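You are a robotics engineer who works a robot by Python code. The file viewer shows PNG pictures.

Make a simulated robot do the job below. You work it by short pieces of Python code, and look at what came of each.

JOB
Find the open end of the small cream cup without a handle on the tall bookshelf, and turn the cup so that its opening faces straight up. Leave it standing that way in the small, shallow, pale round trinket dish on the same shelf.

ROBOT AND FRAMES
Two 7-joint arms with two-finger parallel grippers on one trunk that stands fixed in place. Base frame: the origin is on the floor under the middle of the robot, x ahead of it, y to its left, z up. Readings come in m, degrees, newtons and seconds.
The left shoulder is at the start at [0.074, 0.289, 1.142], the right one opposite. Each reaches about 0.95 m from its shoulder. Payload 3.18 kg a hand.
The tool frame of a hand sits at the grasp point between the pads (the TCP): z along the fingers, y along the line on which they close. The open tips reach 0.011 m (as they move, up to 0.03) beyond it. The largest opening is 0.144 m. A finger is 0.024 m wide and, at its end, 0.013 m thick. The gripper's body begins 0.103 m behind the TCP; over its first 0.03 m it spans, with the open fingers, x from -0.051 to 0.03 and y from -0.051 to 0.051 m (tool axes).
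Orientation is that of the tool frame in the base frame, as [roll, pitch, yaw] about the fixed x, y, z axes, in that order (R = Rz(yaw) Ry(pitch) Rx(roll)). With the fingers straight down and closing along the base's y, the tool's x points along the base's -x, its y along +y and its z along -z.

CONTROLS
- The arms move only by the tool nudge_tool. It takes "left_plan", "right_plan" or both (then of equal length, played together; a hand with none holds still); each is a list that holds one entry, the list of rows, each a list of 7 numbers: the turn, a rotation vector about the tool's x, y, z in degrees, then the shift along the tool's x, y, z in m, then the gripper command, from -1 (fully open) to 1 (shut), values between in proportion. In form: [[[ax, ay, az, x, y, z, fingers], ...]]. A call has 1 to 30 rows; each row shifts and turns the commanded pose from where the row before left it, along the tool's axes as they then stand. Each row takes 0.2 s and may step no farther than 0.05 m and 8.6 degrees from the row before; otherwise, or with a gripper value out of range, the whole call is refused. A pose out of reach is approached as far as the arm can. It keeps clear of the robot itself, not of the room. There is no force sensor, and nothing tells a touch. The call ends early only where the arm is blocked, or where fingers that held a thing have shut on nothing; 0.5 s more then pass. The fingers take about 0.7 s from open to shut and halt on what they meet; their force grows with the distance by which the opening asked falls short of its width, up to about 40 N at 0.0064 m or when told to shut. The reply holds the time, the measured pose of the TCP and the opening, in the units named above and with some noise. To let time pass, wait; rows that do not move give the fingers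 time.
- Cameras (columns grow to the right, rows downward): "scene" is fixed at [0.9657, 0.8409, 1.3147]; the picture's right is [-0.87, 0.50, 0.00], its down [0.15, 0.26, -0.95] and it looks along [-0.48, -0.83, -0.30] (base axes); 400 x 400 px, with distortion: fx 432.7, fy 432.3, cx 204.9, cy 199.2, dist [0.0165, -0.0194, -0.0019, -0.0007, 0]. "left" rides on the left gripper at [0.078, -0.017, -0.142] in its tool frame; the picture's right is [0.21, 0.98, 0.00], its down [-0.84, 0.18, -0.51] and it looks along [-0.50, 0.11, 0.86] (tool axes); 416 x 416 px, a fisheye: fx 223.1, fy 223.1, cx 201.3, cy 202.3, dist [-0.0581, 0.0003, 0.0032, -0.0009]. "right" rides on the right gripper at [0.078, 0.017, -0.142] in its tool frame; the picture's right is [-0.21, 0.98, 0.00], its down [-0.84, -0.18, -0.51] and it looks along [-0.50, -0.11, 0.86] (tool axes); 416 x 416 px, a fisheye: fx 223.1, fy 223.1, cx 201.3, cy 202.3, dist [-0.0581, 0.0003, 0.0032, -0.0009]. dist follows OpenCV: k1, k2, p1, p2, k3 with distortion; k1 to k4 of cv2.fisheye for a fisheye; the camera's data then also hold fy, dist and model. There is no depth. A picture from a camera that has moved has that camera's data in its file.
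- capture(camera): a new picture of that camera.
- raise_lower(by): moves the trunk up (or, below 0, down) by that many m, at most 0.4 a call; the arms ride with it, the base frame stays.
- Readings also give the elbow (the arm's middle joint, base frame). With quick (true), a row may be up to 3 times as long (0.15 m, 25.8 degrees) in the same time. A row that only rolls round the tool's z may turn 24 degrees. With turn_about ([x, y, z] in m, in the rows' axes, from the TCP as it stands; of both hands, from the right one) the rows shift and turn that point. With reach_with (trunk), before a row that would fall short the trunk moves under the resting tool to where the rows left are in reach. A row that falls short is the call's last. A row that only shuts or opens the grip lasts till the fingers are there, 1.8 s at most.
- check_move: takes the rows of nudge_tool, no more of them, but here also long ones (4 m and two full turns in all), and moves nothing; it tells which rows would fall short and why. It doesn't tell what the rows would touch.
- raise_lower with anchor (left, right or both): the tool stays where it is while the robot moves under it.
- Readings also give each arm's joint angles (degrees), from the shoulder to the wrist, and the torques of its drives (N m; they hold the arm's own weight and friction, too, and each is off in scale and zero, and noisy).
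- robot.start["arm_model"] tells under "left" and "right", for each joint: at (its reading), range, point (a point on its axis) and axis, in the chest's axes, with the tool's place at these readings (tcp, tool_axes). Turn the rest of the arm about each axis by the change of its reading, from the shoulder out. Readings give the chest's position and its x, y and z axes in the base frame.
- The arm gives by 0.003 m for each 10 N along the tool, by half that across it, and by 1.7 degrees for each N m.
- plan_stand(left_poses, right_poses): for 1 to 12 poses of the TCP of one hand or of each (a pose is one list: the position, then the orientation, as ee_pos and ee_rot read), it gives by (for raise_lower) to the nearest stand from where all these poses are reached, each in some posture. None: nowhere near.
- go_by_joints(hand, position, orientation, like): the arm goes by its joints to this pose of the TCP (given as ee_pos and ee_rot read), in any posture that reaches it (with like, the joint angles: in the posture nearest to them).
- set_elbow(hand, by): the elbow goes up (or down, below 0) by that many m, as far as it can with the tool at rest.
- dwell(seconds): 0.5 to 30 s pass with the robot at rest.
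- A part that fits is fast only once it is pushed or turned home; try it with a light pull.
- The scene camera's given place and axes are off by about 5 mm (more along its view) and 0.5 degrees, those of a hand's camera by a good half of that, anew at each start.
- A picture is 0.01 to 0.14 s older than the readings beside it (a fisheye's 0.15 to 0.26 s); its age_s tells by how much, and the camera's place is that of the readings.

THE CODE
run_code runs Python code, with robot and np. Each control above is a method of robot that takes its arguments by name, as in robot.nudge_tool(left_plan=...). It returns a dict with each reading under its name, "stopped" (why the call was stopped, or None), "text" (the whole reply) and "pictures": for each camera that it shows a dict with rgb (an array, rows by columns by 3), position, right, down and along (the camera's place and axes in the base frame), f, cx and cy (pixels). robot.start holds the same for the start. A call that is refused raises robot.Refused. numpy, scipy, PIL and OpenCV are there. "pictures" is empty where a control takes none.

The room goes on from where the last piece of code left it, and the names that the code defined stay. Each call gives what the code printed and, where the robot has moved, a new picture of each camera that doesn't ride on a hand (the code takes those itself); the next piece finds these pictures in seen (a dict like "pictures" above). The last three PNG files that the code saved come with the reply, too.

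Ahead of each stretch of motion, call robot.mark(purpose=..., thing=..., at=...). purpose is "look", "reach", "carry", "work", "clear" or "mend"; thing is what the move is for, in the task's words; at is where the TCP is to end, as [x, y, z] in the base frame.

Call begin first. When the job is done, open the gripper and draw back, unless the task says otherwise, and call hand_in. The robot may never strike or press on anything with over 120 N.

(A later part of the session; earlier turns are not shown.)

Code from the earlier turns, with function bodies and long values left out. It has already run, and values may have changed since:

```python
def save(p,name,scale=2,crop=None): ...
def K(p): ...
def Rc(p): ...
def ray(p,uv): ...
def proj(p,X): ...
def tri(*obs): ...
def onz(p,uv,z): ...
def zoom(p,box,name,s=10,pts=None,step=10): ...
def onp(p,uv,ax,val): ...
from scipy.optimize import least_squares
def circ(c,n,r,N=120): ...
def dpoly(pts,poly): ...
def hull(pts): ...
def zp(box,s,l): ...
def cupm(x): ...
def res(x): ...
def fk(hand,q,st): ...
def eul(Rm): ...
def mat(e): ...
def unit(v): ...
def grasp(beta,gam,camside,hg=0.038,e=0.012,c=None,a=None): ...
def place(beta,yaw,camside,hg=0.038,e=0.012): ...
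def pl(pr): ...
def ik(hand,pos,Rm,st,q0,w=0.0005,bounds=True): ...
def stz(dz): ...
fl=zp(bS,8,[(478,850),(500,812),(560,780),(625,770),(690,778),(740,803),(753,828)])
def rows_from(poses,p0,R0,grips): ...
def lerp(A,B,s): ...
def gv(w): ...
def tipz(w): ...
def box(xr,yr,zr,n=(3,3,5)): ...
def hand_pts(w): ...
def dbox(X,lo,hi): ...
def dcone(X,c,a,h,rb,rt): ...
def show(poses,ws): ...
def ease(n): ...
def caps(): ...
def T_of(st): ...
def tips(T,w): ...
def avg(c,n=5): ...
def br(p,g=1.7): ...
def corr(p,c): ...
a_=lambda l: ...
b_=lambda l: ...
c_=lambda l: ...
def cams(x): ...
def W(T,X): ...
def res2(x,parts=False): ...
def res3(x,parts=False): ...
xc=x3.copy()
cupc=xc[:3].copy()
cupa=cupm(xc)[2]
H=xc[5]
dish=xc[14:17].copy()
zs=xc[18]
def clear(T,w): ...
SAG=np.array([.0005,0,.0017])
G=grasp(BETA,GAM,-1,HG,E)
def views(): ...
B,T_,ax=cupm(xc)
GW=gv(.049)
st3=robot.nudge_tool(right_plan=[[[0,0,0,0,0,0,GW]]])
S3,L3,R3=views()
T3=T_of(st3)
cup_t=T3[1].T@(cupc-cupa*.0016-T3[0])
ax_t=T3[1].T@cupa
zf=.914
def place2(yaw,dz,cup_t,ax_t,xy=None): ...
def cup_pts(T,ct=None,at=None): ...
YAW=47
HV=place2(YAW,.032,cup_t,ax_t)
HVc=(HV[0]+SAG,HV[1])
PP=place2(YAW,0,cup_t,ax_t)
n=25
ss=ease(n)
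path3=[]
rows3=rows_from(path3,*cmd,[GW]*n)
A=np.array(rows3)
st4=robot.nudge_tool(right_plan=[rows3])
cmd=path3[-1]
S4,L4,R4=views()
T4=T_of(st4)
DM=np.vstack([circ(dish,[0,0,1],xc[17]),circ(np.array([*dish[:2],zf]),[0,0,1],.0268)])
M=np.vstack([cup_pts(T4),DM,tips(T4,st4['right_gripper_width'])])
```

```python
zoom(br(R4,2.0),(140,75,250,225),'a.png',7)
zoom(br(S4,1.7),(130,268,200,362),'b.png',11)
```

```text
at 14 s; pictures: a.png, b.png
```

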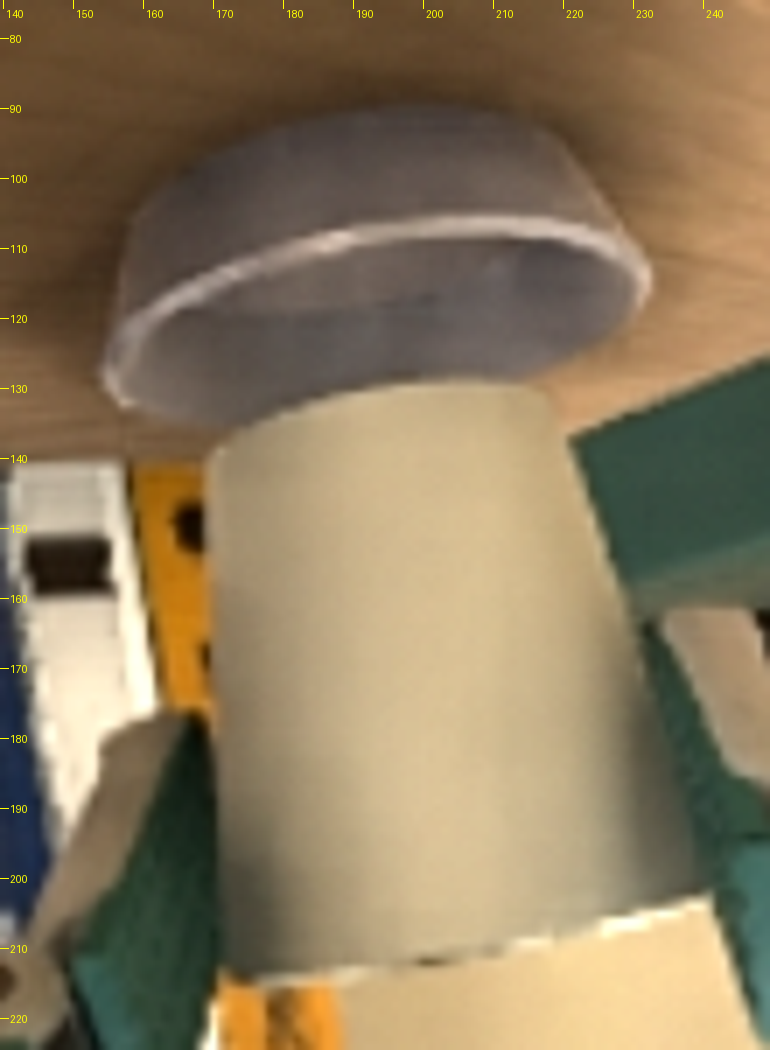

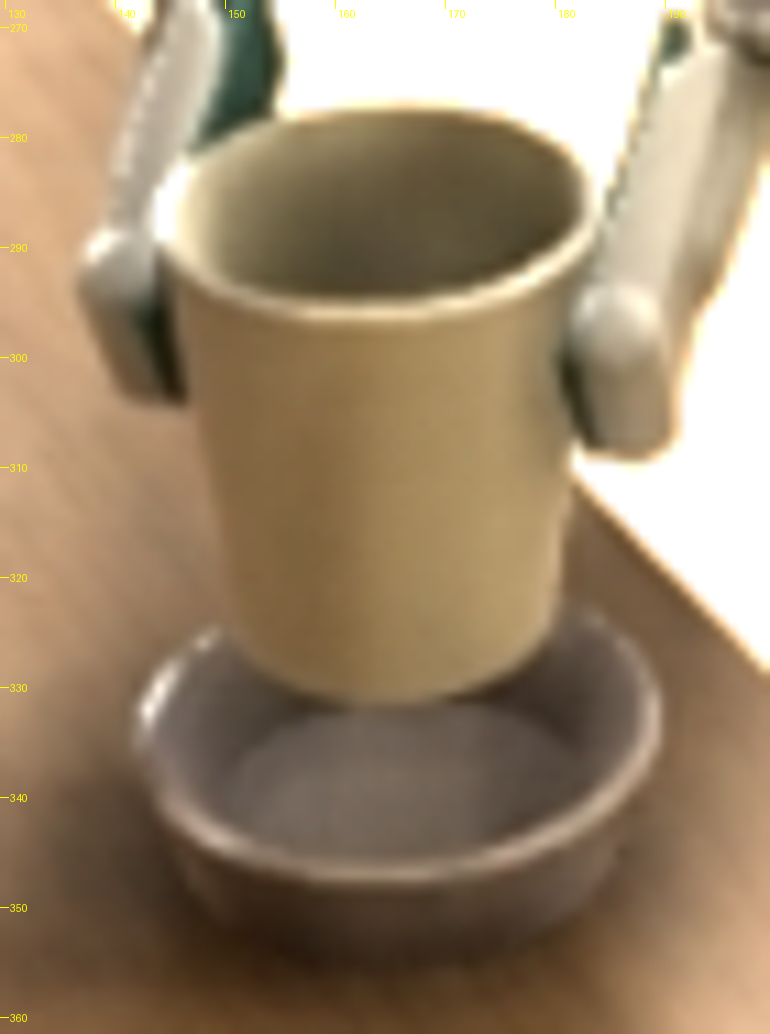

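```python
a4=lambda l:zp((140,75),7,l);b4=lambda l:zp((130,268),11,l)
oR=dict(sil=a4([(208,460),(240,428),(330,394),(440,378),(520,383),(549,398),(580,475),(625,595),(212,600),(216,700),(250,984),(380,971),(540,940),(690,902)]),
 rimc=a4([(118,365),(150,322),(225,275),(330,243),(470,224),(560,228),(620,250),(641,280),(120,395)]),
 floor=a4([(250,315),(340,310),(430,297),(490,275)]),foot=a4([(140,210),(210,152),(320,112),(430,101),(510,113),(555,140)]))
oS=dict(sil=b4([(195,440),(212,560),(228,635),(280,681),(380,704),(480,690),(545,640),(562,560),(571,480)]),
 crim=b4([(167,215),(200,275),(280,305),(380,311),(490,292),(565,250),(594,200),(560,140),(410,104),(290,118),(205,160)]),
 rimc=b4([(145,720),(185,660),(165,795),(220,840),(300,868),(385,875),(500,858),(600,805),(652,720),(625,650)]),
 floor=b4([(230,785),(270,735),(320,712),(490,710),(550,730),(585,765)]),foot=b4([(200,895),(280,945),(400,960),(520,935),(600,885)]))
def cup4(x):
    a=unit([x[3],x[4],1]);return x[:3],a,circ(x[:3],a,x[6]),circ(x[:3]+a*x[5],a,x[7]),circ(x[:3]+a*(x[5]-.001),a,x[7]-.001)
def res4(x,parts=False):
    c,a,B,T,Tm=cup4(x);r={};Z=[0,0,1]
    for k,p,o,cc in [('R',R4,oR,x[16:22]),('S',S4,oS,x[22:28])]:
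        p=corr(p,cc)
        r['sil'+k]=dpoly(o['sil'],hull(proj(p,np.vstack([B,T]))))-.2
        if 'crim' in o:r['crim']=dpoly(o['crim'],proj(p,Tm))
        r['rim'+k]=dpoly(o['rimc'],proj(p,circ(np.array([x[8],x[9],x[10]]),Z,x[11])))
        r['floor'+k]=dpoly(o['floor']+(fl if k=='S' else []),proj(p,circ(np.array([x[8],x[9],x[12]]),Z,x[13])))*.7
        r['foot'+k]=dpoly(o['foot'],proj(p,circ(np.array([x[8],x[9],x[14]]),Z,x[15])))*.5
        r['p'+k]=cc/np.array([.003]*3+[.002]*3)*.5
    return r if parts else np.concatenate(list(r.values()))
cb=W(T4,cup_t-ax_t*H/2);print('model base',cb,T4[1]@ax_t)
f=least_squares(res4,np.r_[cb,0,0,H,.022,.0295,dish,.0345,zf,.026,zs,.029,np.zeros(12)],x_scale=.005);x4=f.x
print('cup',x4[:8],'\ndish',x4[8:16],'\n',x4[16:])
for k,v in res4(x4,True).items(): print(k,v.round(1))
print('drop',x4[2]-x4[12],'dxy',x4[8:10]-x4[:2],'tilt',np.degrees(x4[3:5]))
```

```text
model base [0.7309 0.3134 0.9453] [-0.      0.0001  1.    ]
cup [ 0.734   0.3135  0.9457 -0.0086 -0.0037  0.0622  0.022   0.0294] 
dish [0.7348 0.3173 0.9307 0.0343 0.9166 0.0261 0.9115 0.0289] 
 [ 0.      0.0002  0.0009  0.0006  0.0009 -0.0006 -0.0013 -0.0011  0.0004 -0.0006  0.0011 -0.0001]
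silR [-0.2  0.3  0.2 -0.  -0.2 -0.6 -0.2  0.6 -0.1  0.1 -0.3  0.4  0.2 -0.4]
rimR [-0.5 -0.4  0.2 -0.1  0.   0.3  0.1 -0.3  0.4]
floorR [-0.1 -0.3  0.3  0.3]
footR [ 0.3  0.2  0.2  0.2  0.1 -0.2]
pR [ 0.   0.   0.2  0.2  0.2 -0.1]
silS [-0.1  0.3  0.1 -0.3  0.   0.4  0.2  0.1  0. ]
crim [-0.2  0.2  0.1 -0.1 -0.1 -0.3 -0.1  0.4  0.1  0.1 -0.3]
rimS [ 0.5  0.   0.2  0.1  0.1  0.   0.1 -0.1 -0.1 -0.3]
floorS [-0.4  0.1 -0.  -0.4 -0.1 -0.  -0.2 -0.  -0.1 -0.1  0.1  0.5  0.3]
footS [ 0.2 -0.4 -0.6 -0.4  0.1]
pS [-0.2 -0.2  0.1 -0.2  0.3 -0. ]
drop 0.029078306968842615 dxy [0.0007 0.0037] tilt [-0.4945 -0.2095]
at 14 s; pictures: none, as the robot has not moved
```

```python
d=np.array([.0007,.0040,-.0292])
path4=[(cmd[0]+d*np.array([min(1,s*1.7),min(1,s*1.7),s]),cmd[1]) for s in [.1,.3,.52,.72,.86,.95,1]]
rows4=rows_from(path4,*cmd,[GW]*7)
ck=robot.check_move(right_plan=[rows4])['text'];print(ck);assert 'every row' in ck
robot.mark(purpose='carry',thing='small cream cup',at=[float(v) for v in T4[0]+d])
st5=robot.nudge_tool(right_plan=[rows4]);print(st5['text'],st5['stopped']);cmd=path4[-1]
S5,L5,R5=views();T5=T_of(st5);print(T5[0]-T4[0])
S5=corr(S5,x4[22:28]);R5=corr(R5,x4[16:22])
c,a,B,T_,Tm=cup4(x4)
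DM=np.vstack([circ(x4[8:11],[0,0,1],x4[11]),circ(np.array([*x4[8:10],x4[12]]),[0,0,1],x4[13])])
M=np.vstack([W(T5,(np.vstack([B,T_])-T4[0])@T4[1]),DM])
zoom(br(R5,1.8),(130,95,270,235),'a.png',7,pts=proj(R5,M))
zoom(br(S5,1.5),(125,275,205,365),'b.png',11,pts=proj(S5,M))
```

```text
every row is in reach
time: 15.8
left_ee_pos: [0.2988, 0.1683, 1.356]
left_ee_rot: [-179.9, 0.0, -180.0]
left_gripper_width: 0.1439
left_joint angles: [159.4, 30.9, -88.3, 92.4, -96.8, 156.5, -169.6]
left_joint torques: [11.37, -1.62, 4.63, -5.59, 0.06, 0.21, -0.01]
left_elbow: [0.2231, 0.4471, 1.4364]
right_ee_pos: [0.7203, 0.3048, 0.9665]
right_ee_rot: [-179.9, 61.3, -133.1]
right_gripper_width: 0.0562
right_joint angles: [92.3, -16.6, -94.0, 50.7, -137.7, 36.1, -145.9]
right_joint torques: [23.77, -1.85, 7.65, 0.8, -0.54, -1.11, 0.12]
right_elbow: [0.4091, -0.155, 1.1167]
right joints allow a turn about the tool's z of: [30.0, 0.0]
trunk travel left (down, up): [-0.224, 0.146]
chest position: [0.0533, 0.0001, 1.1439]
chest axes: [[0.9937, 0.0, -0.1124], [0.0, 1.0, 0.0], [0.1124, 0.0, 0.9937]] None
[ 0.0015  0.0042 -0.029 ]
at 16 s; pictures: scene, a.png, b.png
```

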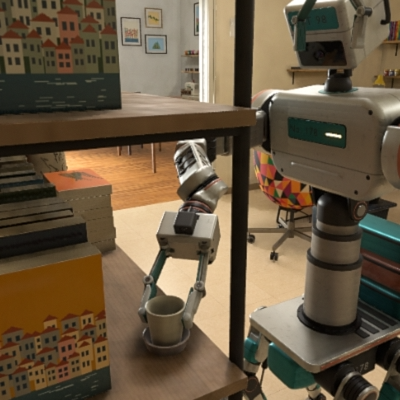

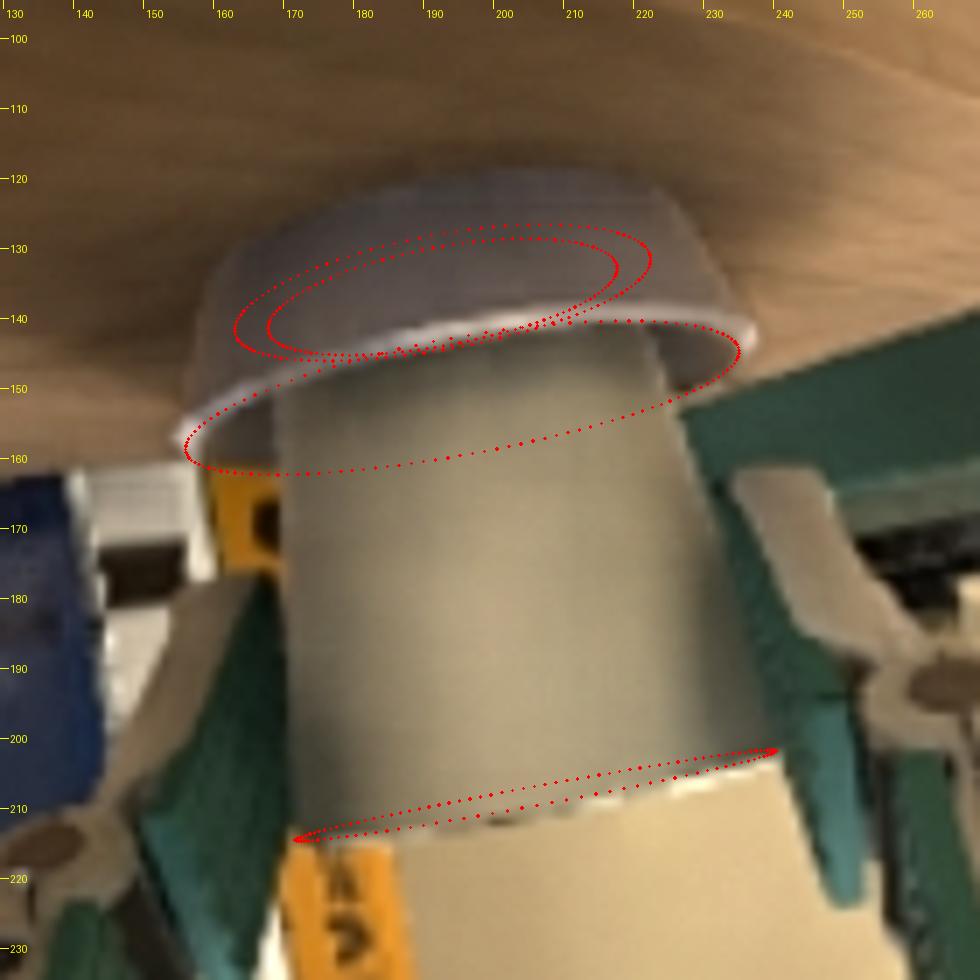

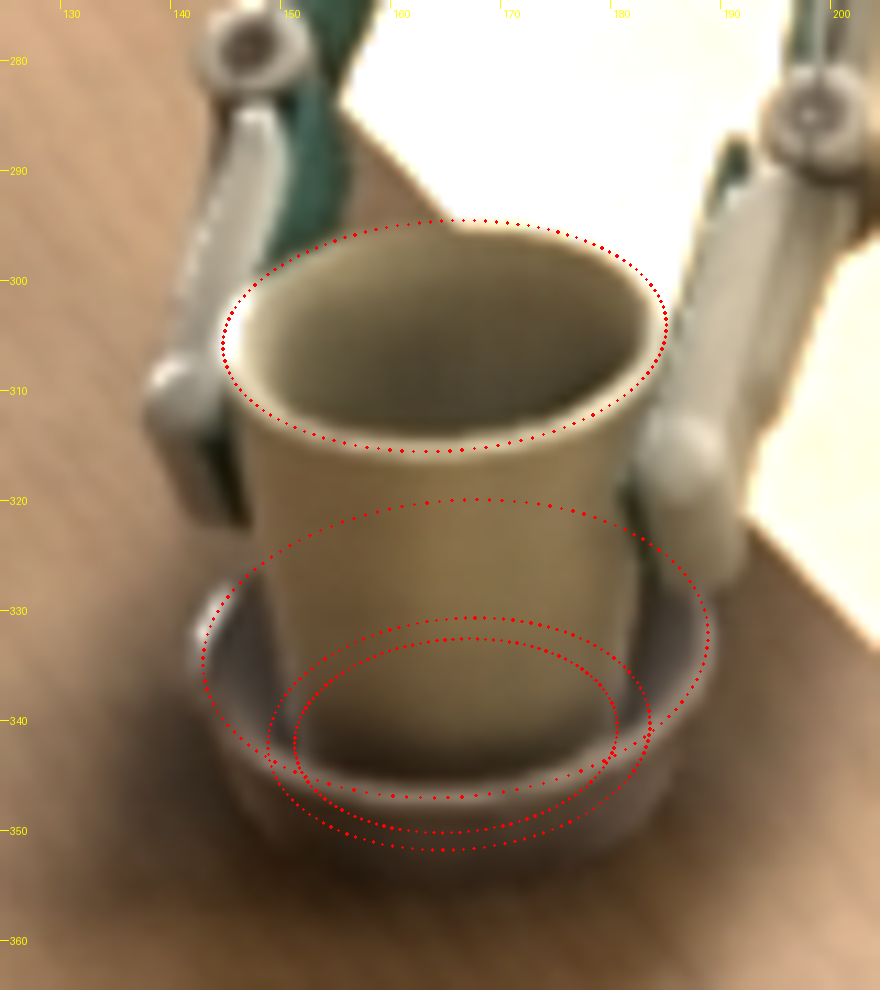

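```python
seat=(cmd[0]+[0,0,-.0008],cmd[1])
back=-.15*cmd[1][:,2]+np.array([-.015,0,0])
path6=[seat]+[(seat[0]-.15*s*seat[1][:,2]+np.array([-.015,0,0])*s**2,seat[1]) for s in ease(8)]
rows6=rows_from(path6,*seat,[gv(.085)]*9);rows6[0][:6]=[0]*6
ck=robot.check_move(right_plan=[rows_from([seat],*cmd,[GW])+rows6])['text'];print(ck);assert 'every row' in ck
robot.mark(purpose='carry',thing='small cream cup',at=[float(v) for v in seat[0]])
r=robot.nudge_tool(right_plan=[rows_from([seat],*cmd,[GW])]);cmd=seat;print(r['right_ee_pos'],r['right_joint torques'],r['stopped'])
robot.mark(purpose='clear',thing='small cream cup',at=[float(v) for v in path6[-1][0]])
st6=robot.nudge_tool(right_plan=[rows6]);print(st6['text'],st6['stopped']);cmd=path6[-1]
S6,L6,R6=views();S6=corr(S6,x4[22:28]);R6=corr(R6,x4[16:22])
c0=np.array([*x4[8:10],x4[12]]);M=np.vstack([circ(c0+[0,0,H],[0,0,1],x4[7]),circ(x4[8:11],[0,0,1],x4[11])])
zoom(br(R6,1.6),(100,40,320,260),'a.png',4,pts=proj(R6,M))
zoom(br(S6,1.3),(125,275,205,365),'b.png',10,pts=proj(S6,M))
save(br(L6,1.3),'c.png',2.5)
```

```text
every row is in reach
[0.7203, 0.3048, 0.966] [23.33, -1.94, 7.65, 0.97, -0.43, -0.94, 0.08] None
time: 18.6
left_ee_pos: [0.2986, 0.1682, 1.3562]
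left_ee_rot: [-179.9, 0.0, -180.0]
left_gripper_width: 0.1439
left_joint angles: [159.8, 30.9, -88.5, 92.1, -96.9, 156.8, -170.0]
left_joint torques: [11.33, -1.89, 4.72, -5.49, 0.0, 0.12, -0.03]
left_elbow: [0.2211, 0.4475, 1.4358]
right_ee_pos: [0.6152, 0.2067, 1.0383]
right_ee_rot: [-179.4, 61.1, -132.4]
right_gripper_width: 0.0846
right_joint angles: [101.9, 5.0, -92.8, 95.9, -153.5, 57.2, -129.4]
right_joint torques: [22.13, 0.87, 10.59, 0.43, -0.71, -0.59, 0.01]
right_elbow: [0.4372, -0.2903, 1.1718]
right joints allow a turn about the tool's z of: [320.0, -80.0]
trunk travel left (down, up): [-0.224, 0.146]
chest position: [0.0533, -0.0009, 1.1432]
chest axes: [[0.9934, 0.0, -0.1151], [0.0, 1.0, 0.0], [0.1151, 0.0, 0.9934]] None
at 19 s; pictures: scene, a.png, b.png, c.png
```

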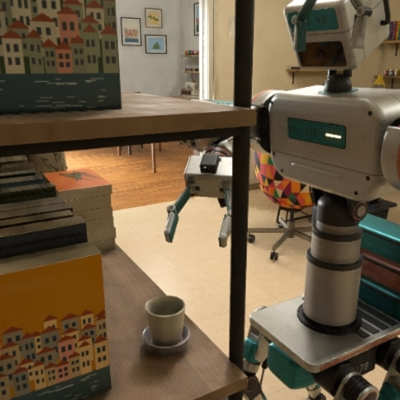

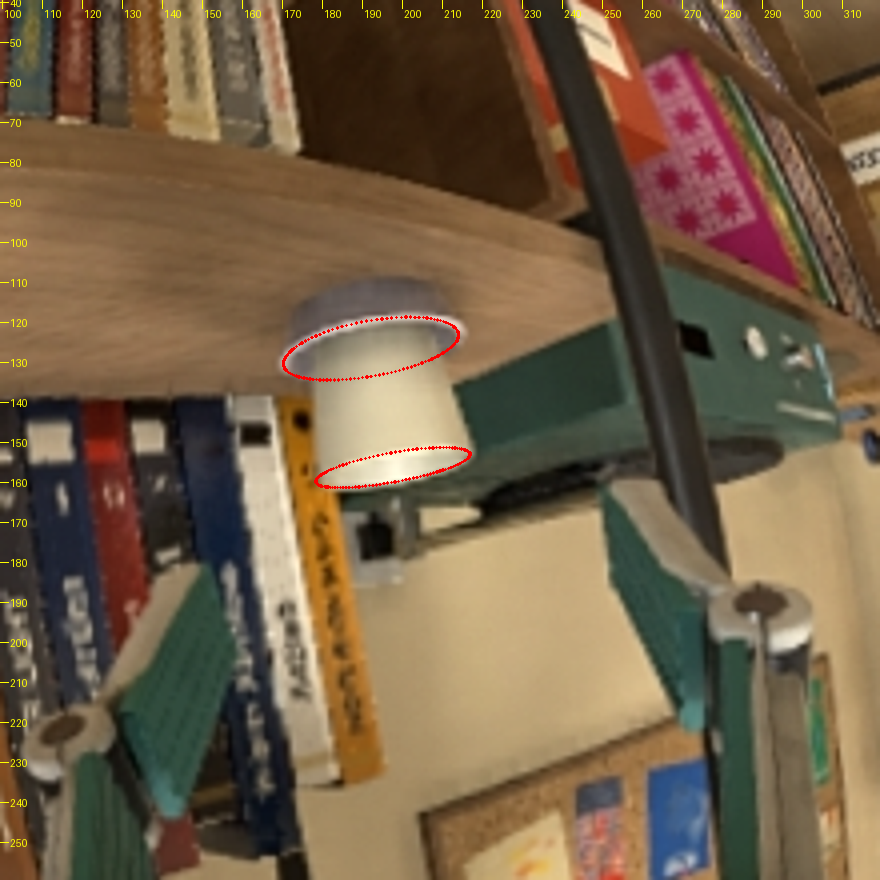

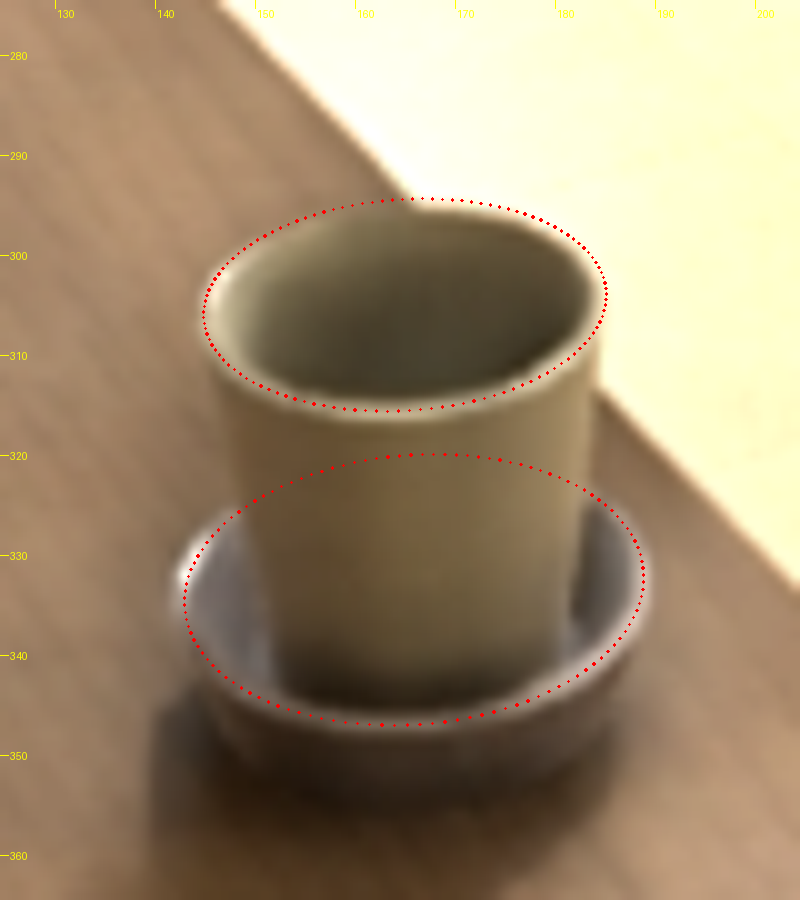

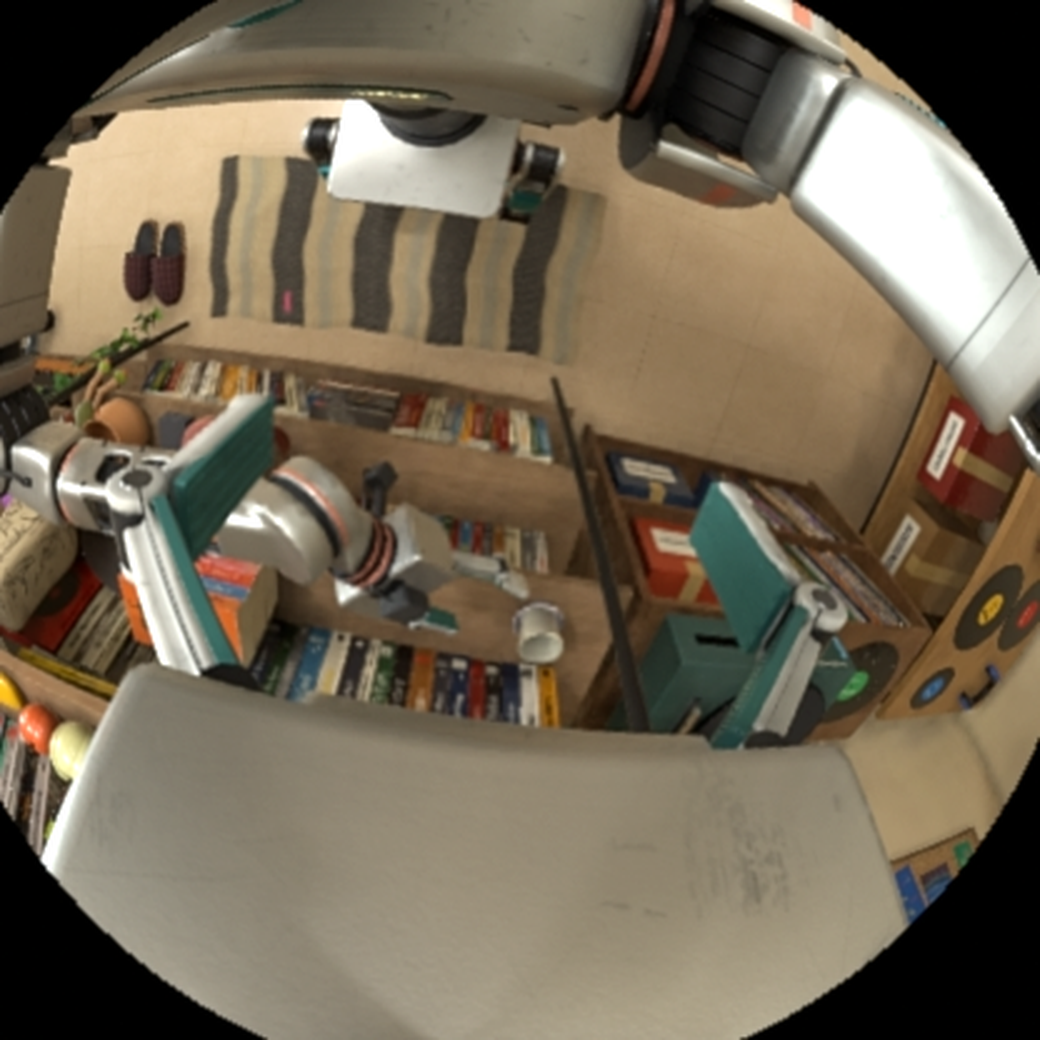

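Request:
hand_in()

```text
Handed in.
```

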